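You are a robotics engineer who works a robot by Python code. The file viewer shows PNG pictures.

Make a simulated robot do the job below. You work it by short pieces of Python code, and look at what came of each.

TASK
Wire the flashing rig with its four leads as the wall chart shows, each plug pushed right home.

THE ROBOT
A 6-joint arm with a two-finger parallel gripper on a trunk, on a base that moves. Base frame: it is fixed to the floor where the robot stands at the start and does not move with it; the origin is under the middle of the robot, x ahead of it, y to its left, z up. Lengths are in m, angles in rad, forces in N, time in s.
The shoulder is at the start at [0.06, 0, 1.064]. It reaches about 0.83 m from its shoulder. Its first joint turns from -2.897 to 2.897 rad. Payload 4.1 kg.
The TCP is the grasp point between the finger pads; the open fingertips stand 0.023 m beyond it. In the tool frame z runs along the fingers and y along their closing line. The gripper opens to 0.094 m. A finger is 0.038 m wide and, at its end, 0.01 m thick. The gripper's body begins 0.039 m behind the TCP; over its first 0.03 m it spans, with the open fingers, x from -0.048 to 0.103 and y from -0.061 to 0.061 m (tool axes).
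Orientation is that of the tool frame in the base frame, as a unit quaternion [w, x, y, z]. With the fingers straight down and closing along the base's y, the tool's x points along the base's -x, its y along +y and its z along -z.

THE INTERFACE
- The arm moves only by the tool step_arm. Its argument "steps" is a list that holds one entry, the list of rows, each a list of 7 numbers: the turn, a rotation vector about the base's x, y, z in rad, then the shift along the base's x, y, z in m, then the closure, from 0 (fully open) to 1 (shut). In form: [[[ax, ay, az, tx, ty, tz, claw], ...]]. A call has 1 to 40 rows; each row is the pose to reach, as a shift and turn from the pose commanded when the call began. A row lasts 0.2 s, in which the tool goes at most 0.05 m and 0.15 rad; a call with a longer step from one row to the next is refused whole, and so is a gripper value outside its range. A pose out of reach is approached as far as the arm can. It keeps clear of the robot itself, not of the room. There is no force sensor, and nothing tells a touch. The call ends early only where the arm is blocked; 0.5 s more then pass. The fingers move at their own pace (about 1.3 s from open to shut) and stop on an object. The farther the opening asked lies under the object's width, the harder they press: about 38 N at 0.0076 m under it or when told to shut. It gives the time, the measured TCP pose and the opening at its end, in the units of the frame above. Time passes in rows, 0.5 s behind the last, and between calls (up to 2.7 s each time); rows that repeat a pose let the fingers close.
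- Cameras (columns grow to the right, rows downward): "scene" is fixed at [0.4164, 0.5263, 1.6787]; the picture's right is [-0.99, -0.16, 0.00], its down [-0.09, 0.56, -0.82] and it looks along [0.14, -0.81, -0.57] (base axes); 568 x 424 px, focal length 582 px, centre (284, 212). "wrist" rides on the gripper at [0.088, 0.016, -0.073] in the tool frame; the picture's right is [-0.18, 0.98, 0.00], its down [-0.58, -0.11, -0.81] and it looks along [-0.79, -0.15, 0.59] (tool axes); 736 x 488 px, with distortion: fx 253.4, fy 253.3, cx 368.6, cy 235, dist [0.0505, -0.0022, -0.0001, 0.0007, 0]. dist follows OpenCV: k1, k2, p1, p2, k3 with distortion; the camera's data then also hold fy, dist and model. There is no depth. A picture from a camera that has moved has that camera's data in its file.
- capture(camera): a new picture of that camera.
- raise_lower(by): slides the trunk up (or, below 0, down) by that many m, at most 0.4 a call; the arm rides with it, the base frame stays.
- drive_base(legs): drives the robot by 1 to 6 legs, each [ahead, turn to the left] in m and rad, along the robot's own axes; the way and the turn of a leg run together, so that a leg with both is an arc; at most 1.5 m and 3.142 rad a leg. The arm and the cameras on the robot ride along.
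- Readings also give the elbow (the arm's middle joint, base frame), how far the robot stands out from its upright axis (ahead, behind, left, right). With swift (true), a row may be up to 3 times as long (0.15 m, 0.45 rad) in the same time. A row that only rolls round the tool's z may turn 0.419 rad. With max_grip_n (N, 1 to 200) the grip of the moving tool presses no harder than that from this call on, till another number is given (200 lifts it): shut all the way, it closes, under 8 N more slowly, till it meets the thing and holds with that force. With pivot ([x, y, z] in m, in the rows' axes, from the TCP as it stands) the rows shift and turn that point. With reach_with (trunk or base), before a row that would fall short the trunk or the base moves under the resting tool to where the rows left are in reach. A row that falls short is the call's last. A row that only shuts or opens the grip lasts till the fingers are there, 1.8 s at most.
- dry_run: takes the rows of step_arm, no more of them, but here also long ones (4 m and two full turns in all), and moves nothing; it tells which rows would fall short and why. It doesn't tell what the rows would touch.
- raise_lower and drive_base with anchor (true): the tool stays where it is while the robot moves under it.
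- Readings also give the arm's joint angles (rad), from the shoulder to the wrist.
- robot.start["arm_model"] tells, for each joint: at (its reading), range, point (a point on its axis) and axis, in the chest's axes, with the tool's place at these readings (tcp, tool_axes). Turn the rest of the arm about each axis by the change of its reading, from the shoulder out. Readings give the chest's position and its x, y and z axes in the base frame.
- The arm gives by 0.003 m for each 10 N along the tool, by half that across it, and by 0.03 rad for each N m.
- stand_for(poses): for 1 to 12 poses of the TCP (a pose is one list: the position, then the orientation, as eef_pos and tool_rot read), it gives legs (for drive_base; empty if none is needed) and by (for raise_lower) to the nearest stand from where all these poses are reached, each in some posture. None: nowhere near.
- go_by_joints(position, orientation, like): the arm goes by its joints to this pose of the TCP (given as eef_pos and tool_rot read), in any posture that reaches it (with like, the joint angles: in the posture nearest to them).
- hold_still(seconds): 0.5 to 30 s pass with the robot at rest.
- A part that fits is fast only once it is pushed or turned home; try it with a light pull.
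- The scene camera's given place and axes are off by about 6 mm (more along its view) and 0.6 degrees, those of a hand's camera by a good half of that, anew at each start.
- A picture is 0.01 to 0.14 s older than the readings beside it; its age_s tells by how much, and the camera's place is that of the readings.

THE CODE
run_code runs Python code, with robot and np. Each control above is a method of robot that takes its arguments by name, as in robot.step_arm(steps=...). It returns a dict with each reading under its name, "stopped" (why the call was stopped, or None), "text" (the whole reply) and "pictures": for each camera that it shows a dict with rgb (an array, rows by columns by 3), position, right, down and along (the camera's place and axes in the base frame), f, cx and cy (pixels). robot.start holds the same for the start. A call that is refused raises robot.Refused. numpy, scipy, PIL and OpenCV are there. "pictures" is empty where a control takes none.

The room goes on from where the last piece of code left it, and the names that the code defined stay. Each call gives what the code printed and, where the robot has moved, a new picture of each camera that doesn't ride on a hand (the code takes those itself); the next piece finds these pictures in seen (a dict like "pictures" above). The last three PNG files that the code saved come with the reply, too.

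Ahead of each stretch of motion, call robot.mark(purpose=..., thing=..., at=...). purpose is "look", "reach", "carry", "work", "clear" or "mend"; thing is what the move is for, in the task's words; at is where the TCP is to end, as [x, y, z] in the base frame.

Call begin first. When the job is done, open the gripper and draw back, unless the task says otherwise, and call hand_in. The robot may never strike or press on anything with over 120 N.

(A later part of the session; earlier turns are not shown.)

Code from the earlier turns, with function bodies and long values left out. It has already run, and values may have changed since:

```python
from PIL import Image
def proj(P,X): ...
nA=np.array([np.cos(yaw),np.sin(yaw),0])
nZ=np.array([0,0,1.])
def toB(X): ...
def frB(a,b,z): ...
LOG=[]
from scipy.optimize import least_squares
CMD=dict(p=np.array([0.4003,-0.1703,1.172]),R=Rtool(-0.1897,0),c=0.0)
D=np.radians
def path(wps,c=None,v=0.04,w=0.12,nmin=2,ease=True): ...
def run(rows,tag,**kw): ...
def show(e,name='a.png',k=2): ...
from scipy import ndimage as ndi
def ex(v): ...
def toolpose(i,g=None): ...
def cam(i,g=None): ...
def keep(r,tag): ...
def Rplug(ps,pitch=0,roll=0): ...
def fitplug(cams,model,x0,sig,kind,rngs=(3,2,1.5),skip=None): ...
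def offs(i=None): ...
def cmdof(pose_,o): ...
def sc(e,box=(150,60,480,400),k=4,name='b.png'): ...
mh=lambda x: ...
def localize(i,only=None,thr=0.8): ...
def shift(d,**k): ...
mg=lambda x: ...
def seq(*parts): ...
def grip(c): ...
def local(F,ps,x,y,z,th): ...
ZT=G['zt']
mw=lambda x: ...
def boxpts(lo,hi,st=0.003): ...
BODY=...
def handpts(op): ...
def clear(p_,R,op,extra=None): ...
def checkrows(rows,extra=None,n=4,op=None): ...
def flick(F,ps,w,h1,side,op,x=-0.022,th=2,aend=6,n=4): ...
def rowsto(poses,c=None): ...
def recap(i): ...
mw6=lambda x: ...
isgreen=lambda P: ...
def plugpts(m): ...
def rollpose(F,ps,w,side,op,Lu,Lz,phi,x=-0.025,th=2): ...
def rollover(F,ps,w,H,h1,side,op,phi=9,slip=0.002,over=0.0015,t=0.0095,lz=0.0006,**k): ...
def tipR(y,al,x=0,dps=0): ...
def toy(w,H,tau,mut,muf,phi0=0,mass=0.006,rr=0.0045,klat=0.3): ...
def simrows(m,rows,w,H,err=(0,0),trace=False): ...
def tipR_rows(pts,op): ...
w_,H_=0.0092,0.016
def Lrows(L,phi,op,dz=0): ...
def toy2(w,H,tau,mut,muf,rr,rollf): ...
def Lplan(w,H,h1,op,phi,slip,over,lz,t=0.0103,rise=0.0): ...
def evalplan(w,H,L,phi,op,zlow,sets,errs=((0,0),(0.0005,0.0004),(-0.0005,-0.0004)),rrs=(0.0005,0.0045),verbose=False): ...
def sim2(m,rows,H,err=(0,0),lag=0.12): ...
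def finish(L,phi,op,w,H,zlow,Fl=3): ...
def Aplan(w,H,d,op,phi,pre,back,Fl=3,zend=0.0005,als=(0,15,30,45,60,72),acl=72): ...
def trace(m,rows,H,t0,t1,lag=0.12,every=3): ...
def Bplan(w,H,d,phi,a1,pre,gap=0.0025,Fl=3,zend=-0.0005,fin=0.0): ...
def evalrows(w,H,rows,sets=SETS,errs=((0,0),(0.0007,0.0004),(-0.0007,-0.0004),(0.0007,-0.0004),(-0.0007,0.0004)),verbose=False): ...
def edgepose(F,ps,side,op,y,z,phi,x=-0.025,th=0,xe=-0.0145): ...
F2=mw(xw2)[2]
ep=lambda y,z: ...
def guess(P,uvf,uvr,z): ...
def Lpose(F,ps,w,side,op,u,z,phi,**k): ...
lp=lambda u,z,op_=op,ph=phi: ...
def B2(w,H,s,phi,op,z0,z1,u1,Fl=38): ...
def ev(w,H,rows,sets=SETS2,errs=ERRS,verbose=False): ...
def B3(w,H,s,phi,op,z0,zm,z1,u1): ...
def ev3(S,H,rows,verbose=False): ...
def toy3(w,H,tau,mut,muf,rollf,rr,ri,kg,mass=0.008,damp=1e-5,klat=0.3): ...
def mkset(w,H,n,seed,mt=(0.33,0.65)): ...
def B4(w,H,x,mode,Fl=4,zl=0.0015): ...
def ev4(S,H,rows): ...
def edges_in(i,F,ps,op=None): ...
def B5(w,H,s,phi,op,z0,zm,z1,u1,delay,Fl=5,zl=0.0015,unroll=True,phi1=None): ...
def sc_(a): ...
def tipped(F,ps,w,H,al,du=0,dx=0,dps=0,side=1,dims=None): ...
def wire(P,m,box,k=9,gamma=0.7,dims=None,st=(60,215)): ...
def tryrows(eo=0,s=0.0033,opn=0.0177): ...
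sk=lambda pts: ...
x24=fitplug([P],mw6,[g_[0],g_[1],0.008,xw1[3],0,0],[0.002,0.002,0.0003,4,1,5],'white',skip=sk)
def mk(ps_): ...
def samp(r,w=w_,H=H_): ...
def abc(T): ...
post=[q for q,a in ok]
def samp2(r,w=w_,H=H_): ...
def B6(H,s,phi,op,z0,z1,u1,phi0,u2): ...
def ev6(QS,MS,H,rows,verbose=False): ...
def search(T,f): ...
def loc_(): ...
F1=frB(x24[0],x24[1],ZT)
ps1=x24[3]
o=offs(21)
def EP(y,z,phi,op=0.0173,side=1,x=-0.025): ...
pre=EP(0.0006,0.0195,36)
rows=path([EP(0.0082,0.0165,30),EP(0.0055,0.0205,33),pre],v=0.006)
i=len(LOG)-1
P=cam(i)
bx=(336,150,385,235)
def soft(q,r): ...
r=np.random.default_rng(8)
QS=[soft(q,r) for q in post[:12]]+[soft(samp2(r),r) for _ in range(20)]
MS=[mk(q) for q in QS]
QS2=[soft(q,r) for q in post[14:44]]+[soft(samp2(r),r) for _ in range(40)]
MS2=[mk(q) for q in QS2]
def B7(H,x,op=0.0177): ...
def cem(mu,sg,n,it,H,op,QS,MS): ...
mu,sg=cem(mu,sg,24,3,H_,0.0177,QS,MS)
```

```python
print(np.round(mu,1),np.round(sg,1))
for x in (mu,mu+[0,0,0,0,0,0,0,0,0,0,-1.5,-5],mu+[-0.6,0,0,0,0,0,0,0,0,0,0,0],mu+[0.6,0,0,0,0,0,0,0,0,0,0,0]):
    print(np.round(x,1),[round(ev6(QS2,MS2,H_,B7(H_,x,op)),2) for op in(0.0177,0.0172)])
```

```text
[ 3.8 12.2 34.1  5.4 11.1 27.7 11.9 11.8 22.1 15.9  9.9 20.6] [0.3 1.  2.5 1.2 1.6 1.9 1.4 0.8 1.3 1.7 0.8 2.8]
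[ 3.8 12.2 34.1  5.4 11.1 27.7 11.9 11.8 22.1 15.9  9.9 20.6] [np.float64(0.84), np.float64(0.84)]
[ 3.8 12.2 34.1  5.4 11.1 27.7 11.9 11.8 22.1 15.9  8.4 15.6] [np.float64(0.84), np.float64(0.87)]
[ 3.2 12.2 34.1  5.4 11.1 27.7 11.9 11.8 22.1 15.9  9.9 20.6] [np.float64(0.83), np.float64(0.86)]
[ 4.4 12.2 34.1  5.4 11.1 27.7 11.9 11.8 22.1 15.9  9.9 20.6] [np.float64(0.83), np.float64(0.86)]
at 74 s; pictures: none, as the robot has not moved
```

```python
o=offs(25)
def KP(u,z,phi,du=0): return EP(0.0046+(u+du)*1e-3,(z+0.45)*1e-3,phi,op=0.0177)
robot.mark(purpose='work',thing='white lead plug',at=[float(x) for x in KP(15.5,9,17)[0]])
rows=rowsto([KP(-3.8,15.5,34.5),KP(-3.8,12.5,34),KP(-0.5,12.0,32),KP(3.0,11.6,29.6)])
e=run(rows,'tip w1 b1');i=len(LOG)-1;recap(i);localize(i,['PHONE','TEST'])
edges_in(i,F1,ps1);P=cam(i);bx=(336,150,385,235)
Image.fromarray(np.hstack([wire(P,None,bx)]+[wire(P,tipped(F1,ps1,w_,H_,al,du),bx) for al,du in((27,0),(20,0.002),(12,0.004))])).save('a.png')
```

```text
26 tip w1 b1 rows 4 t 75.5 stopped None cmd [ 0.702  -0.3099  0.828 ] err mm [1. 1. 3.] rot mrad [ 1.7 -7.2  5.4] open 0.0181 trunk [-0.494, 0.096]
loc 26 specks 5 ['PHONE', 'TEST'] corr [-0.2  0.5 -0.7 -0.7 -0.3  0. ] med px 0.06
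left [array([-5.86,  8.79, 15.92]), array([-27.86,   8.75,  15.77])]
right [array([-5.77, -6.9 ,  6.89]), array([-27.77,  -6.94,   6.74])]
at 76 s; pictures: scene, a.png
```

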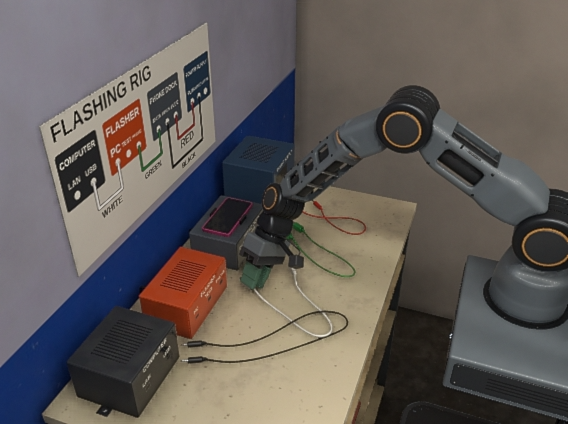

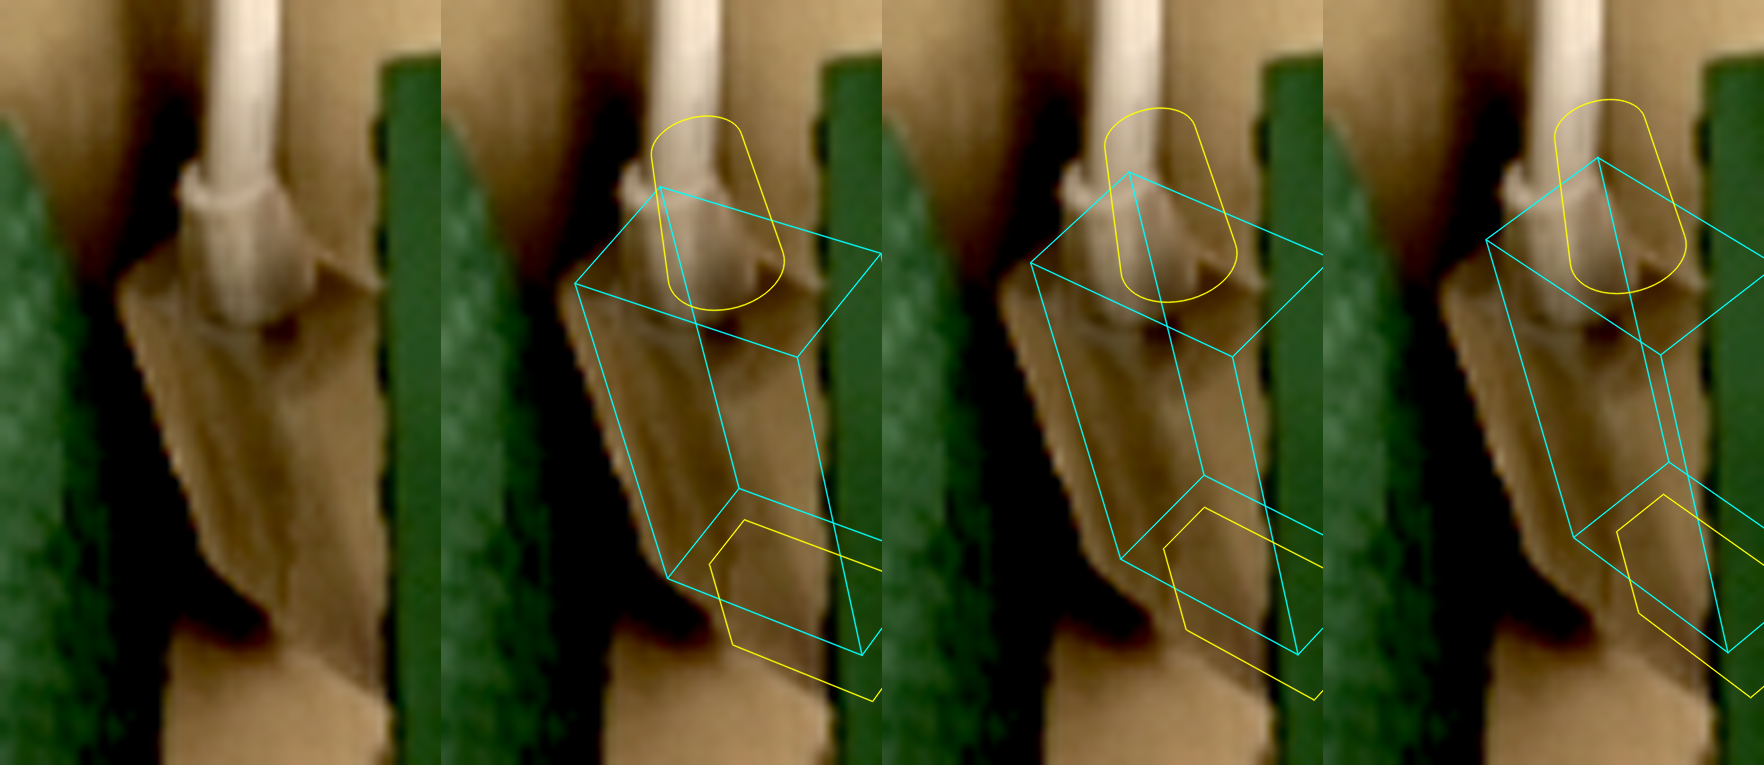

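```python
def fitlines(P,F,ps,obs,x0,sig,w=w_,H=H_,dims=None):
    """obs: list of (corner a, corner b, [px...]); corners named by (r/f, A..D); x=(alpha,du,dx,dps,pitch,dz)"""
    def model(x):
        m=tipped(F,ps,w,H,x[0],x[1],x[2],x[3],dims=dims);R=ex(m[1]@np.zeros(3))@Rplug(ps+x[3],x[4],-x[0]);return m[0],R,m[2]+nZ*x[5]
    e_=0.0002;CN={'A':(w/2-e_,-H/2+e_),'B':(-w/2+e_,-H/2+e_),'C':(-w/2+e_,H/2-e_),'D':(w/2-e_,H/2-e_)}
    def pt(m,n): return proj(P,m[2]+m[1]@np.r_[-e_ if n[0]=='f' else -0.0273+e_,CN[n[1]]])
    def f(z):
        m=model(np.array(x0)+z*sig);out=[]
        for a,b,U in obs:
            pa,pb=pt(m,a),pt(m,b)
            for u in U:
                if a==b: out+=list((pa-u)/0.6)
                else: d=(pb-pa)/np.linalg.norm(pb-pa);out.append(np.cross(d,np.array(u)-pa)/0.3)
        return np.r_[out,z]
    s_=least_squares(f,np.zeros(6));x=np.array(x0)+s_.x*sig;print(np.round(x*[1,1e3,1e3,1,1,1e3],1),'res',np.round(s_.fun[:-6],1));return x,model(x)
q=lambda x,y,u0=336,v0=150:(u0+(x+.5)/9-.5,v0+(y+.5)/9-.5)
P=cam(26)
obs=[('rB','rB',[q(117,285)]),('rB','fB',[q(135,350),q(172,465),q(195,530)]),('fB','fC',[q(230,592),q(268,628),q(330,668),q(380,705)]),('rA','rD',[q(322,258),q(372,287)]),('rA','rB',[q(150,255)])]
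sg6=np.array([20,0.004,0.003,4,1.5,0.0003])
x26,m26=fitlines(P,F1,ps1,obs,[16,0,0.001,0,0,0],sg6)
Image.fromarray(np.hstack([wire(P,None,bx),wire(P,m26,bx)])).save('a.png')
R,p_=toolpose(26)
for x in(-0.019,0.0): print(np.round(1000*m26[1].T@(p_+R@np.array([x,0.0181/2,0.023])-m26[2]),2))
```

```text
[13.  -0.4  1.1 -1.5  1.5  0.1] res [-0.  -1.1  1.   0.  -1.3 -0.9  1.6  0.2  0.4 -0.7 -0.7  0.1]
[-6.97  5.55  8.26]
[-25.96   4.96   8.51]
at 76 s; pictures: a.png
```

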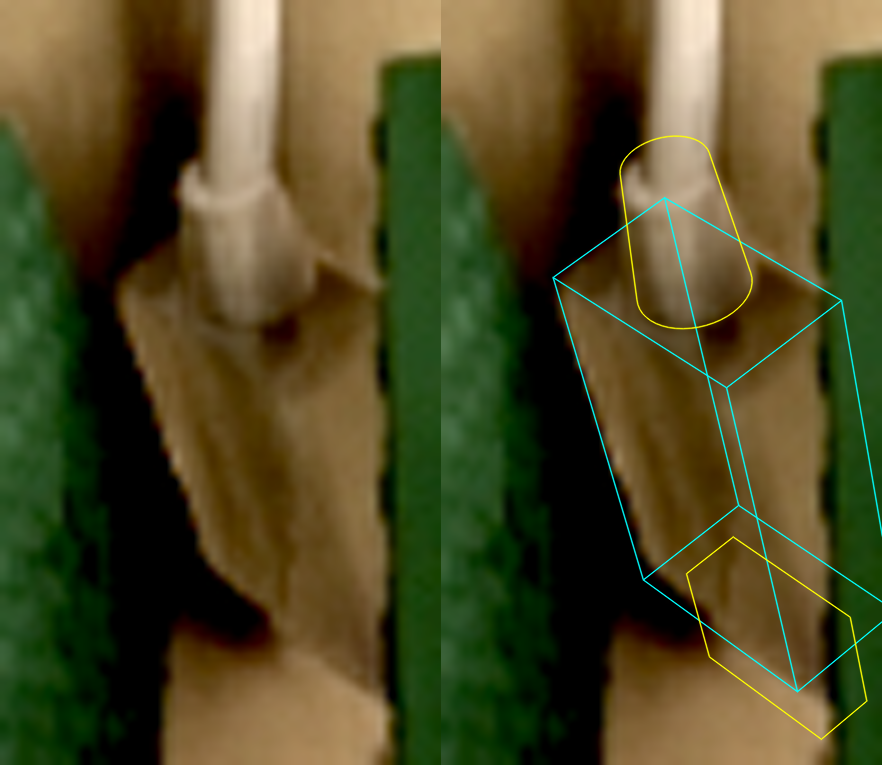

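```python
Pn=robot.capture(camera='wrist');print({k:v for k,v in Pn.items() if k not in('pictures','text')}.keys(),Pn.get('time_s'))
Pn=Pn['pictures']['wrist']
ims=[wire(dict(P,rgb=a),None,bx,k=7) for a in(LOG[26]['P0']['rgb'],LOG[26]['P']['rgb'],Pn['rgb'],LOG[23]['P0']['rgb'],LOG[23]['P']['rgb'])]
Image.fromarray(np.hstack(ims)).save('a.png')
print(LOG[26]['r'])
```

```text
dict_keys(['stopped', 'taken']) None
{'stopped': None, 'time_s': 75.5, 'eef_pos': [0.6364, -0.4296, 0.831], 'tool_rot': [0.078, 0.278, 0.925, 0.246], 'opening': 0.0181, 'joint angles': [0.059, 0.922, 0.0, 1.541, 0.853, 0.67, -0.344], 'elbow': [0.3531, -0.4476, 1.2209], "joints allow a turn about the tool's z of": [3.316, -2.618], 'trunk travel left (down, up)': [-0.494, 0.096], 'robot x, y, heading': [0.0344, -0.3664, -0.19], 'stands out': [0.645, 0.255, 0.268, 0.268], 'chest position': [0.0321, -0.3672, 1.0647], 'chest axes': [[0.9823, -0.1873, 0.0004], [0.1873, 0.9823, -0.0001], [-0.0004, 0.0002, 1.0]]}
at 76 s; pictures: a.png
```

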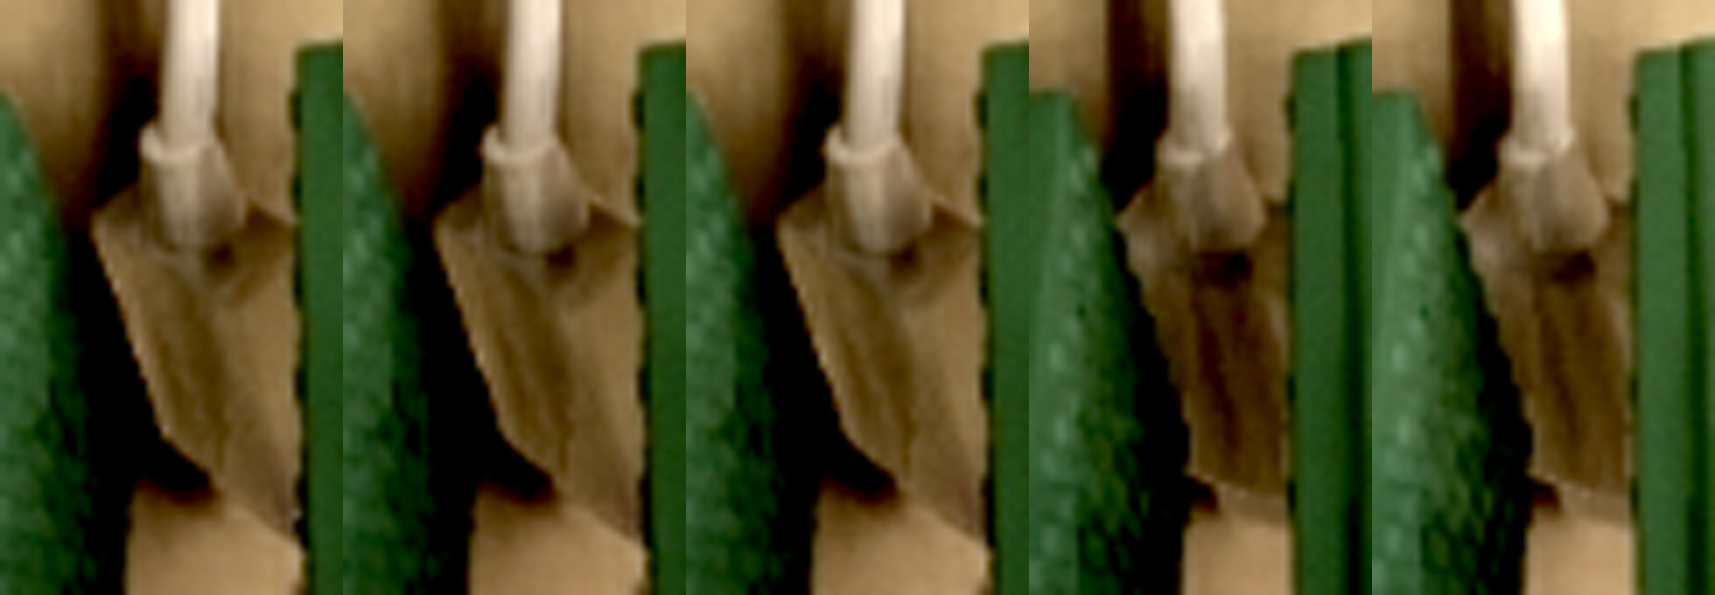

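```python
def still(T,tag):
    r_=robot.hold_still(seconds=T);pics={'wrist':robot.capture(camera='wrist')['pictures']['wrist'],'scene':robot.capture(camera='scene')['pictures']['scene']}
    e=keep(dict(r_,pictures=pics),tag);e['cmd']=dict(CMD)
    print(len(LOG)-1,tag,'t',r_['time_s'],'err mm',np.round(1000*toB(np.array(r_['eef_pos'])-CMD['p']),1),'open',r_['opening']);return e
e=still(0.5,'wait');i=len(LOG)-1;localize(i,['PHONE','TEST']);edges_in(i,F1,ps1)
Image.fromarray(np.hstack([wire(cam(26),None,bx),wire(cam(i),None,bx),wire(cam(i),m26,bx)])).save('a.png')
```

```text
27 wait t 76.2 err mm [ 1.  -1.5  3.3] open 0.0181
loc 27 specks 5 ['PHONE', 'TEST'] corr [-0.9  0.7  0.9 -0.2  0.8  0.6] med px 0.09
left [array([-5.76,  7.77, 16.08]), array([-27.76,   7.72,  15.94])]
right [array([-5.67, -7.91,  7.04]), array([-27.67,  -7.97,   6.9 ])]
at 76 s; pictures: scene, a.png
```

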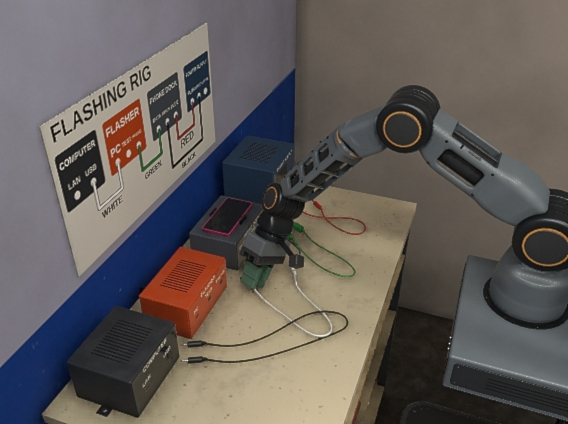

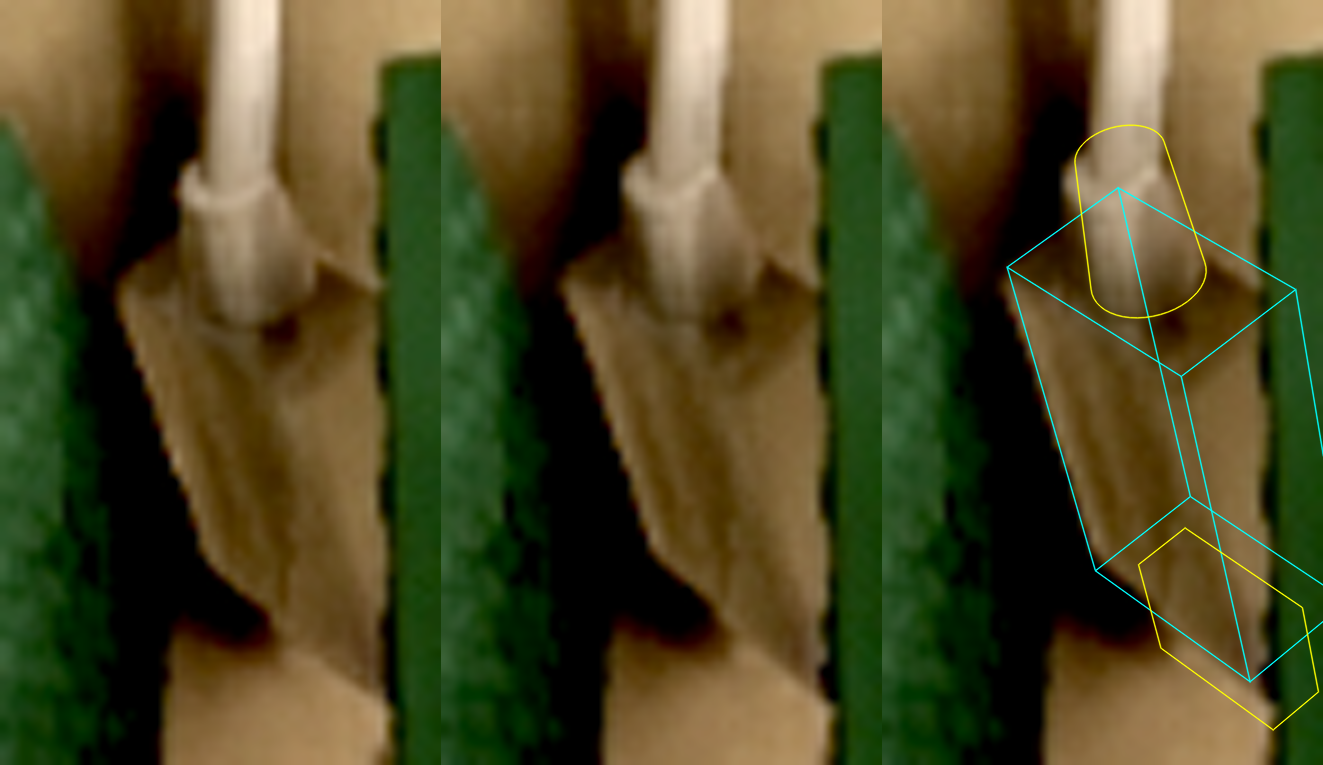

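```python
F1=F1+Rplug(ps1)[:,1]*(-0.0003)+Rplug(ps1)[:,0]*0.0005;ps1=ps1-0.5
o26=offs(26);o27=offs(27);print(np.round(1000*toB(offs(25)[0]),2),np.round(1000*toB(offs(21)[0]),2),np.round(1000*toB(offs(20)[0]),2))
o=((offs(25)[0]+offs(21)[0]+offs(20)[0])/3,np.eye(3))
ZTIP=0.023
def FP(y,z,phi,op=0.0177,side=1,x=-0.025,th=0): return cmdof(edgepose(F1,ps1,side,op,side*y*1e-3,z*1e-3,phi,x=x,th=th),o)
def arc(w,h1,al): a=D(al);return -w/2+w*np.cos(a)-h1*np.sin(a),h1*np.cos(a)+w*np.sin(a)
app=[FP(8.3,17.0,27),FP(8.5,14.0,17),FP(6.6,10.5,8)]
fl=[FP(*arc(9.2,11,al),8) for al in(0,12,26,42,58,74,88)]
for p_,R in app+fl:
    c=clear(p_+o[0],R,0.0177,{'w1':(plugpts(tipped(F1,ps1,w_,H_,0)),0)});print([(k,round(1000*v,1)) for k,v in sorted(c.items(),key=lambda t:t[1])[:4]])
p_,R=FP(-3.6,7.5,8);print([(k,round(1000*v,1)) for k,v in sorted(clear(p_+o[0],R,0.0177).items(),key=lambda t:t[1])[:4]])
```

```text
[0.66 0.09 0.11] [ 0.12 -0.66 -0.53] [ 0.1  -0.03 -0.63]
[(('fingers', 'w1'), 3.0), (('fingers', 'bench'), 4.4), (('block', 'dock'), 15.8), (('rail', 'flash'), 20.5)]
[(('fingers', 'w1'), 3.2), (('fingers', 'bench'), 5.9), (('rail', 'flash'), 13.4), (('block', 'dock'), 15.8)]
[(('fingers', 'w1'), 1.2), (('fingers', 'bench'), 6.6), (('rail', 'flash'), 9.6), (('block', 'dock'), 15.8)]
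[(('fingers', 'w1'), 0.5), (('fingers', 'bench'), 7.1), (('rail', 'flash'), 10.4), (('block', 'dock'), 15.8)]
[(('fingers', 'w1'), 0.2), (('fingers', 'bench'), 8.8), (('rail', 'flash'), 11.4), (('block', 'dock'), 15.9)]
[(('fingers', 'w1'), 0.2), (('fingers', 'bench'), 10.1), (('rail', 'flash'), 12.7), (('block', 'dock'), 15.9)]
[(('fingers', 'w1'), 0.3), (('fingers', 'bench'), 10.5), (('rail', 'flash'), 14.3), (('block', 'dock'), 15.8)]
[(('fingers', 'w1'), 0.3), (('fingers', 'bench'), 9.8), (('block', 'dock'), 15.8), (('rail', 'flash'), 15.9)]
[(('fingers', 'w1'), 0.2), (('fingers', 'bench'), 8.0), (('block', 'dock'), 15.9), (('rail', 'flash'), 17.3)]
[(('fingers', 'w1'), 1.1), (('fingers', 'bench'), 5.7), (('block', 'dock'), 15.8), (('rail', 'flash'), 18.4)]
[(('fingers', 'bench'), 3.6), (('rail', 'flash'), 13.7), (('block', 'dock'), 15.8), (('fingers', 'flash'), 33.0)]
at 76 s; pictures: none, as the robot has not moved
```

```python
fl[-1]=FP(-15.5,9.0,8)
rows=seq(lambda:path(app,v=0.008,w=0.125,ease=False),lambda:rowsto(fl))
print(len(rows))
robot.mark(purpose='work',thing='white lead plug',at=[float(x) for x in fl[-1][0]])
e=run(rows,'flick w1 R');i=len(LOG)-1;recap(i);localize(i,['PHONE','TEST'])
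edges_in(i,F1,ps1);P=cam(i);bx=(336,150,390,235)
Image.fromarray(np.hstack([wire(P,None,bx)]+[wire(P,tipped(F1,ps1,w_,H_,al,du,side=-1),bx) for al,du in((90,0),(80,0.001))])).save('a.png');show(e,'b.png')
```

```text
11
28 flick w1 R rows 11 t 78.8 stopped None cmd [ 0.6961 -0.3247  0.8317] err mm [-0.1 -0.1  0.2] rot mrad [-3.3  1.2  4. ] open 0.0179 trunk [-0.494, 0.096]
loc 28 specks 14 ['PHONE', 'TEST'] corr [ 0.5  0.1 -0.3 -0.5 -0.1 -0.3] med px 0.14
left [array([ -6.86, -15.56,   9.46]), array([-28.86, -15.64,   9.45])]
right [array([ -6.79, -33.29,   6.98]), array([-28.79, -33.37,   6.98])]
at 79 s; pictures: scene, a.png, b.png
```

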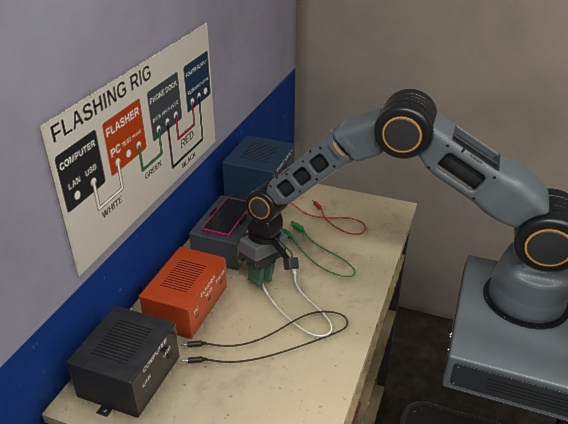

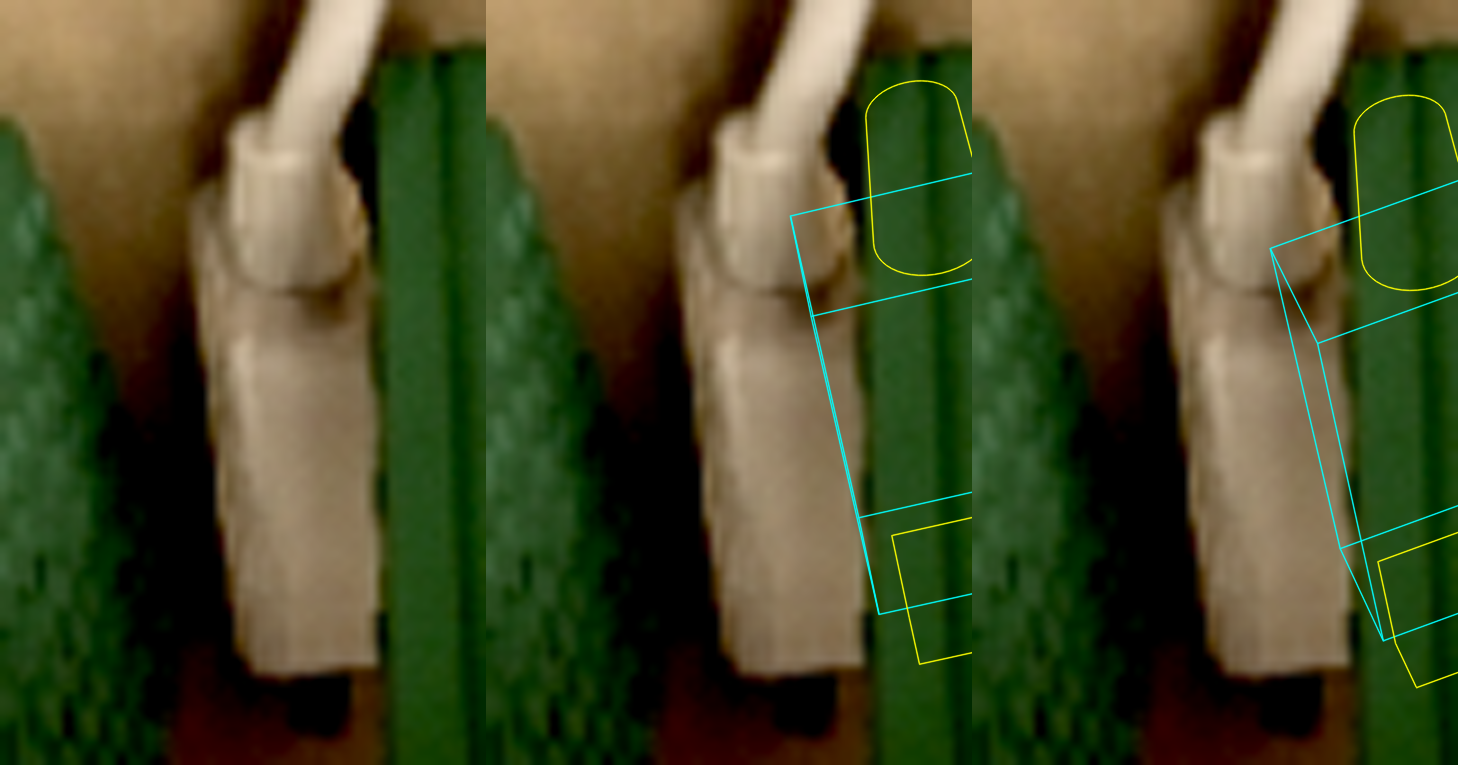

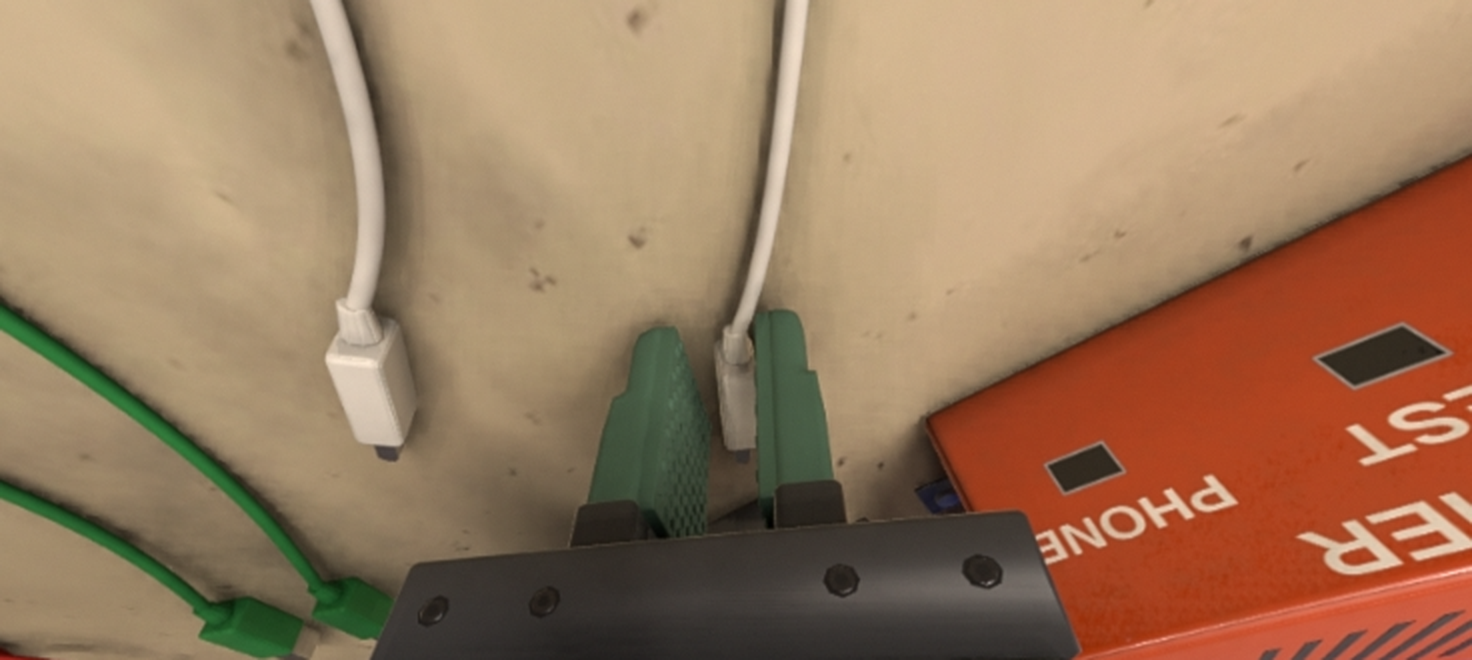

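```python
P=cam(28);g_=toB(F1+Rplug(ps1)[:,1]*(-0.021))
x28=fitplug([P],mw6,[g_[0],g_[1],0.008,ps1,0,3],[0.002,0.002,0.0004,4,1,6],'white',skip=lambda pts:pts[:,0]>376)
print(np.round(1000*Rplug(ps1).T@(mw6(x28)[2]-F1),1))
Image.fromarray(wire(P,mw6(x28),bx)).save('a.png')
print({k:(v.min(0),v.max(0)) for k,v in BODY.items()})
def attach(F,ps,w,H,al,h1,op,phi,x=-0.025,du=0,dz=0):
    """tool pose with the right inner edge at h1 on the plug's side face, plug tipped left by al about its foot; phi>0: left finger lower"""
    a=D(al);y=w/2+du-w*np.cos(a)+h1*np.sin(a);z=h1*np.cos(a)+w*np.sin(a)+dz
    return edgepose(F,ps,-1,op,y,z,phi,x=x)
F2=frB(0.708,-0.257,ZT);ps2=-7
for al,op,phi in((0,0.0092,0),(44,0.0092,44),(44,0.0125,44),(90,0.0125,8)):
    p_,R=attach(F2,ps2,w_,H_,al,0.0113,op,phi);print(al,np.round(toB(p_),4),[(k,round(1000*v,1)) for k,v in sorted(clear(p_,R,op).items(),key=lambda t:t[1])[:5]])
p_,R=attach(F2,ps2,w_,H_,44,0.0113,0.0092,44)
print(robot.dry_run(steps=[[[float(x) for x in r_] for r_ in path([(p_,R)])]])['text'])
sc(LOG[28],(150,200,400,400),6,'b.png')
```

```text
Traceback (most recent call last):
  File "code103", line 2, in <module>
    x28=fitplug([P],mw6,[g_[0],g_[1],0.008,ps1,0,3],[0.002,0.002,0.0004,4,1,6],'white',skip=lambda pts:pts[:,0]>376)
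  File "code19", line 42, in fitplug
    E=[edges(P,hulls(P,*model(x)),kind,rng,skip) for P in cams]
       ~~~~~^^^^^^^^^^^^^^^^^^^^^^^^^^^^^^^^^^^^
  File "code19", line 34, in edges
    F=samp(cv2.GaussianBlur(feat(P,kind),(0,0),0.6)[...,None],pts[:,None,:]+nr[:,None,:]*t[None,:,None])[...,0]
      ~~~~^^^^^^^^^^^^^^^^^^^^^^^^^^^^^^^^^^^^^^^^^^^^^^^^^^^^^^^^^^^^^^^^^^^^^^^^^^^^^^^^^^^^^^^^^^^^^^
  File "code90", line 5, in samp
    return dict(w=w,H=H,tau=r.uniform(9,80),mut=r.uniform(0.15,0.6),muf=r.uniform(0.4,1.8),rf=r.choice([0,0,0.0003,0.001,0.002,0.003,0.005,0.01]),rr=r.uniform(0.0003,0.0015),ri=r.choice([0,0,0.001]),kg=r.choice([10000,30000]),dm=r.choice([1e-5,1e-4,1e-3]),kl=r.choice([0.3,3]),imp=r.choice([3,10,30]),er=(r.normal(0,0.0005),r.normal(0,0.0003)),eo=r.normal(0,0.0005),opn=r.uniform(0.017,0.0195))
                            ^^^^^^^^^
AttributeError: 'numpy.ndarray' object has no attribute 'uniform'
at 79 s; pictures: none, as the robot has not moved
```

```python
import types,linecache,re
samp_toy=samp
def samp2(r,w=w_,H=H_):
    q=samp_toy(r,w,H);q.update(mut=r.uniform(0.25,0.55),muf=r.uniform(0.6,1.8),rf=r.choice([0,0,0,0.001,0.002,0.005]),tau=r.uniform(9,50));q['eo']*=0.7;return q
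new={'mk','q','r','U','lo','hi','ev','arc','search','post','ok','soft','still','attach','wire','tipped','app','fl','sg','mu','rng','sk','o','pre','B2','B3','B4','B5','B6','B7','ev3','ev4','samp','SW','RES','ERRS','QS','MS','abc','ABC','EP','KP','FP','bx','F1','F2','dz','y0','way','up','mid','pr','obs','sc_','cem','mkset','loc_','tryrows','P','e','i','x','R','a','c','im','row','g_','s_'}
def gn(co):
    import dis
    out={ins.argval for ins in dis.get_instructions(co) if ins.opname=='LOAD_GLOBAL'}
    for k in co.co_consts:
        if isinstance(k,types.CodeType): out|=gn(k)
    return out
for n,f in list(globals().items()):
    if isinstance(f,types.FunctionType) and f.__code__.co_filename.startswith('code') and int(f.__code__.co_filename[4:])<74:
        h=gn(f.__code__)&new
        if h: print(n,f.__code__.co_filename,h)
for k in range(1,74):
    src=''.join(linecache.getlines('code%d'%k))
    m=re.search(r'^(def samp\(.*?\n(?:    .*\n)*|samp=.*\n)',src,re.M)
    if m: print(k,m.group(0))
```

```text
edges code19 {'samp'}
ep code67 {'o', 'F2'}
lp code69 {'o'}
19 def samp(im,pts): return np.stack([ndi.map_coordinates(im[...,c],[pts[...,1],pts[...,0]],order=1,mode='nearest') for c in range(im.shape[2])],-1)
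at 79 s; pictures: none, as the robot has not moved
```

```python
def samp(im,pts): return np.stack([ndi.map_coordinates(im[...,c],[pts[...,1],pts[...,0]],order=1,mode='nearest') for c in range(im.shape[2])],-1)
P=cam(28);g_=toB(F1+Rplug(ps1)[:,1]*(-0.021))
x28=fitplug([P],mw6,[g_[0],g_[1],0.008,ps1,0,3],[0.002,0.002,0.0004,4,1,6],'white',skip=lambda pts:pts[:,0]>376)
print(np.round(1000*Rplug(ps1).T@(mw6(x28)[2]-F1),1))
Image.fromarray(wire(P,mw6(x28),bx)).save('a.png')
print({k:(v.min(0),v.max(0)) for k,v in BODY.items()})
def attach(F,ps,w,H,al,h1,op,phi,x=-0.025,du=0,dz=0):
    """tool pose with the right inner edge at h1 on the plug's side face, plug tipped left by al about its foot; phi>0: left finger lower"""
    a=D(al);y=w/2+du-w*np.cos(a)+h1*np.sin(a);z=h1*np.cos(a)+w*np.sin(a)+dz
    return edgepose(F,ps,-1,op,y,z,phi,x=x)
F2=frB(0.708,-0.257,ZT);ps2=-7
for al,op,phi in((0,0.0092,0),(44,0.0092,44),(44,0.0125,44),(90,0.0125,8)):
    p_,R=attach(F2,ps2,w_,H_,al,0.0113,op,phi);print(al,np.round(toB(p_),4),[(k,round(1000*v,1)) for k,v in sorted(clear(p_,R,op).items(),key=lambda t:t[1])[:5]])
p_,R=attach(F2,ps2,w_,H_,44,0.0113,0.0092,44)
print(robot.dry_run(steps=[[[float(x) for x in r_] for r_ in path([(p_,R)])]])['text'])
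sc(LOG[28],(150,200,400,400),6,'b.png')
```

```text
fit [  0.7188  -0.3295   0.0081 -27.2527   0.0044   7.0712] n [39] med px 0.17
[ -2.6 -22.6   8.1]
{'rail': (array([-0.025, -0.058, -0.095]), array([ 0.025,  0.058, -0.039])), 'block': (array([-0.048, -0.018, -0.08 ]), array([-0.025,  0.018, -0.046])), 'cam': (array([ 0.075,  0.   , -0.095]), array([ 0.112,  0.034, -0.06 ]))}
0 [ 0.6832 -0.254   0.8351] [(('fingers', 'bench'), 11.3), (('block', 'flash'), 26.1), (('rail', 'flash'), 44.3), (('fingers', 'flash'), 54.7), (('rail', 'dock'), 64.0)]
44 [ 0.6862 -0.229   0.8287] [(('fingers', 'bench'), 1.2), (('rail', 'bench'), 15.6), (('block', 'flash'), 17.3), (('rail', 'flash'), 35.5), (('cam', 'bench'), 47.4)]
44 [ 0.6864 -0.2278  0.8275] [(('fingers', 'bench'), -1.1), (('rail', 'bench'), 14.5), (('block', 'flash'), 17.1), (('rail', 'flash'), 35.4), (('cam', 'bench'), 46.3)]
90 [ 0.6863 -0.2289  0.8319] [(('fingers', 'bench'), 6.1), (('block', 'flash'), 22.2), (('rail', 'flash'), 40.3), (('fingers', 'flash'), 50.9), (('rail', 'bench'), 61.7)]
every row is in reach
at 79 s; pictures: scene, a.png, b.png
```

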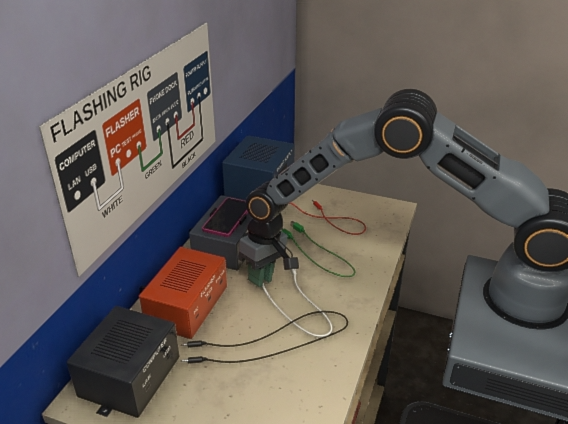

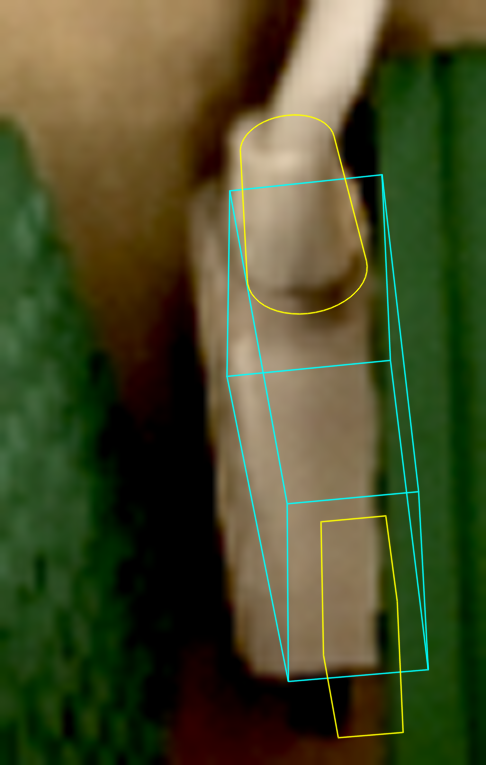

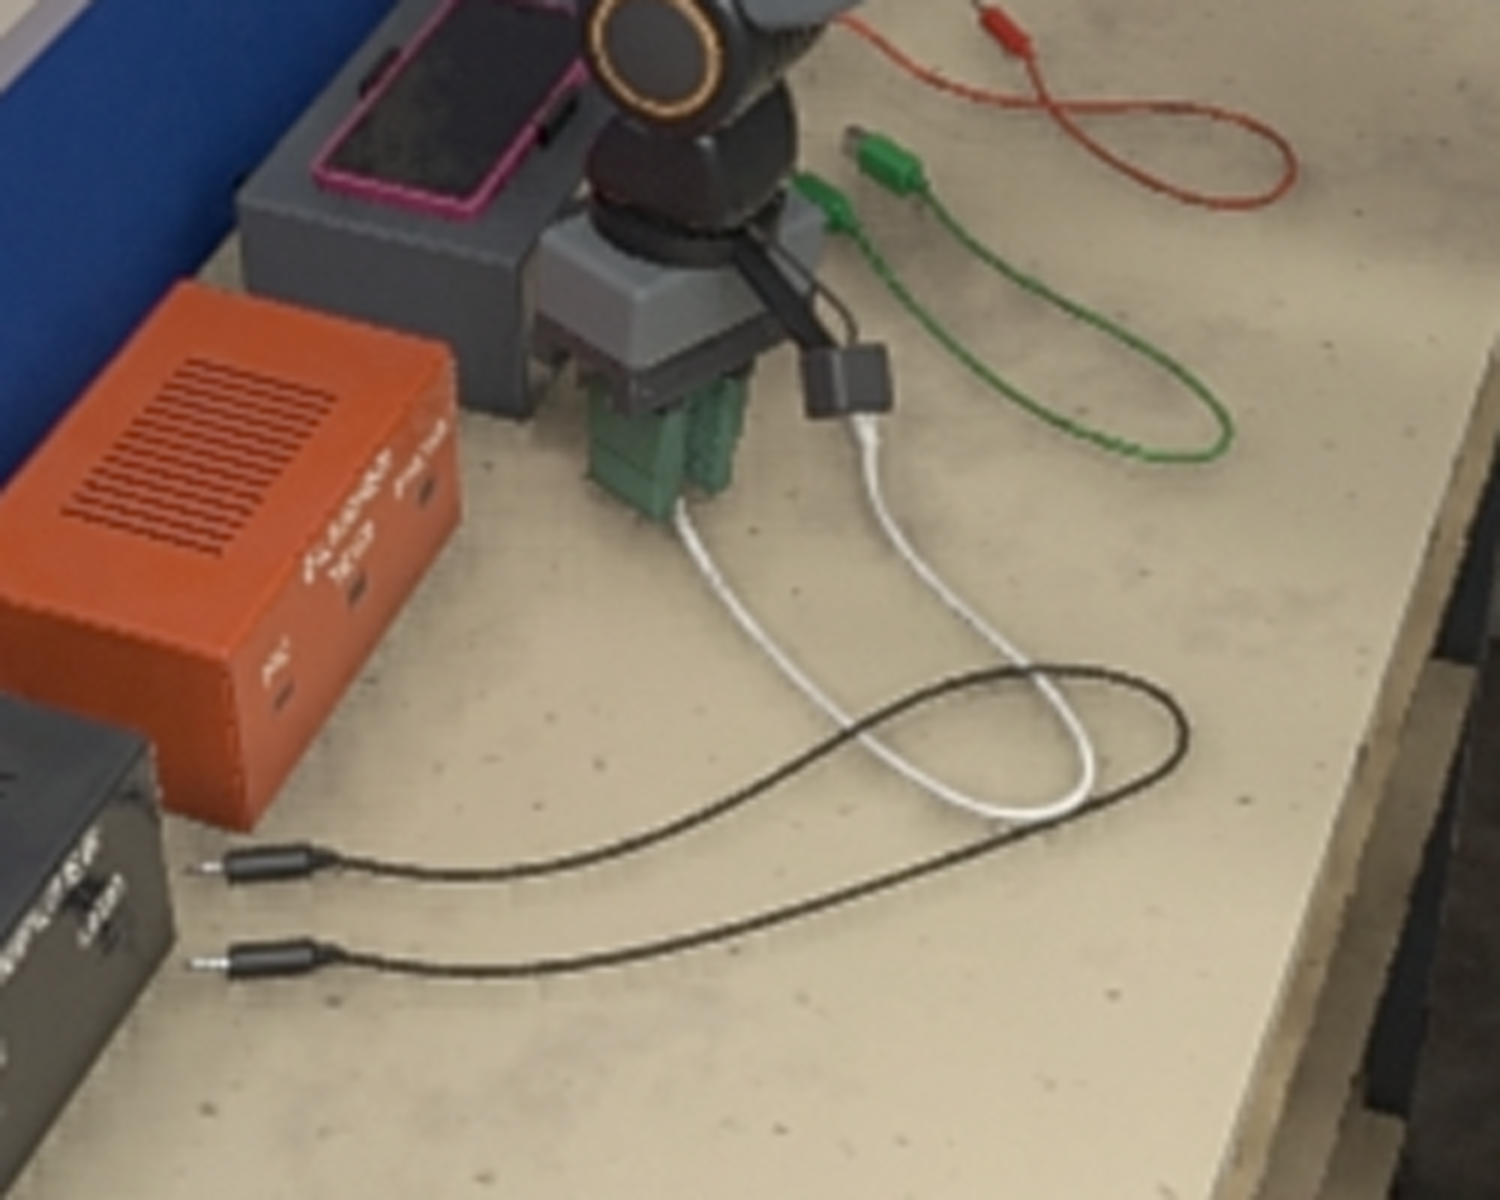

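```python
qq=lambda x,y,u0=336,v0=150:(u0+(x+.5)/9-.5,v0+(y+.5)/9-.5)
obs=[('rB','fB',[qq(192,250),qq(212,450),qq(230,620)]),('fC','fD',[qq(270,677),qq(370,667)]),('rC','rC',[qq(228,338)]),('fC','fC',[qq(246,678)]),('rC','rD',[qq(300,335)])]
x28,m28=fitlines(P,F1,ps1,obs,[-5,-0.021,-0.001,-6,0,0],sg6)
Image.fromarray(wire(P,m28,bx)).save('a.png')
ctr=m28[2]-m28[1][:,0]*0.018;print(np.round(1000*Rplug(ps1).T@(ctr-F1),1))
Fp=F1+Rplug(ps1)[:,1]*(-0.0215)+Rplug(ps1)[:,0]*(x28[2]-0.0005)
g0=cmdof(local(Fp,ps1-2,-0.0245,0,ZT+0.0113+0.023,0),o)
tgt=cmdof(attach(F2,ps2,w_,H_,44,0.0113,0.0092,44,x=-0.0245),o)
midp=cmdof(attach((F2+Fp)/2,(ps2+ps1)/2,w_,H_,22,0.0113,0.0092,22,x=-0.0245,dz=0.004),o)
rows=seq(lambda:path([g0],v=0.01),grip(1.0),lambda:path([midp,tgt],v=0.03,w=0.13))
print(len(rows));checkrows(rows,op=0.0092)
```

```text
[  1.5 -26.6  -3.2  -8.5   4.3   0.1] res [ 0.8  0.2 -0.6 -0.   1.5 -1.1  1.5  0.8  0.3 -0.3]
[-21.  -23.8   6.9]
12
clearance mm [(('fingers', 'bench'), 1.5), (('block', 'flash'), 9.2), (('rail', 'flash'), 15.1), (('rail', 'bench'), 16.0)]
at 79 s; pictures: a.png
```

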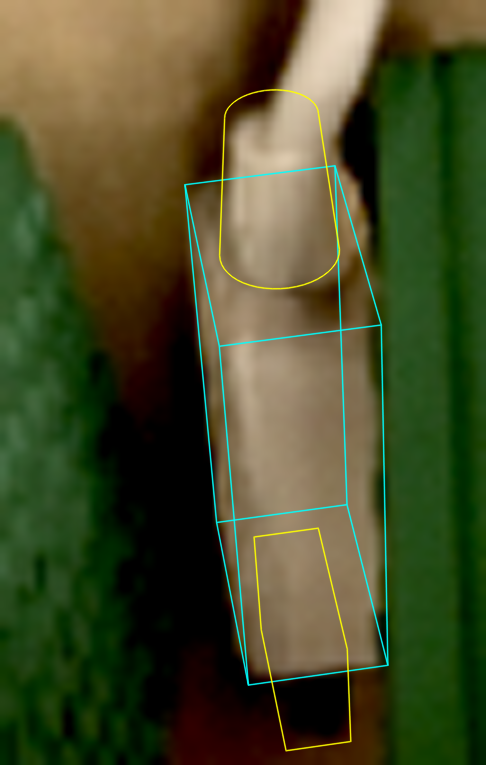

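```python
Fp=F1+Rplug(ps1)[:,1]*(-0.0245)+Rplug(ps1)[:,0]*(-0.0025)
g0=cmdof(local(Fp,ps1-4,-0.0248,0,ZT+0.0113+0.023,0),o)
midp=cmdof(attach((F2+Fp)/2-nA*0.003,(ps2+ps1)/2,w_,H_,22,0.0113,0.0092,22,x=-0.0245,dz=0.004),o)
robot.mark(purpose='reach',thing='white lead plug',at=[float(x) for x in g0[0]])
e=run(seq(lambda:path([g0],v=0.01),grip(1.0)),'pinch w1');ig=len(LOG)-1
robot.mark(purpose='work',thing='white lead plug',at=[float(x) for x in tgt[0]])
rows=path([midp,tgt],v=0.03,w=0.13);checkrows(rows,op=0.0092)
assert 0.006<e['r']['opening']<0.011
e=run(rows,'roll w1 44');i=len(LOG)-1;recap(i);localize(ig,['PHONE','TEST']);localize(i,['PHONE','TEST','DATA'])
edges_in(i,F2,ps2);P=cam(i)
Image.fromarray(np.hstack([wire(cam(ig),None,bx),wire(P,None,bx),wire(P,tipped(F2,ps2,w_,H_,44),bx)])).save('a.png');show(e,'b.png');sc(e,(150,200,400,400),6,'c.png')
```

```text
29 pinch w1 rows 4 t 80.7 stopped None cmd [ 0.696  -0.3195  0.8354] err mm [-0.   0.   0.7] rot mrad [-2.6 -3.6  1.6] open 0.0088 trunk [-0.494, 0.096]
clearance mm [(('fingers', 'bench'), 1.5), (('block', 'flash'), 11.9), (('rail', 'flash'), 14.6), (('rail', 'bench'), 16.0)]
30 roll w1 44 rows 8 t 82.7 stopped None cmd [ 0.6864 -0.2289  0.829 ] err mm [ 1.2 -0.4  1. ] rot mrad [ 2.9 -5.8  3.2] open 0.0088 trunk [-0.494, 0.096]
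loc 29 specks 19 ['PHONE'] corr [ 0.5  0.1 -0.7 -0.4  0.1 -0.1] med px 0.14
loc 30 specks 5 ['DATA'] corr [ 0.3  0.2 -0.  -0.3  0.1  0.1] med px 0.1
left [array([-5.25, 11.93,  9.66]), array([-27.25,  11.9 ,   9.57])]
right [array([-5.27,  5.58, 15.75]), array([-27.27,   5.55,  15.66])]
at 83 s; pictures: scene, a.png, b.png, c.png
```

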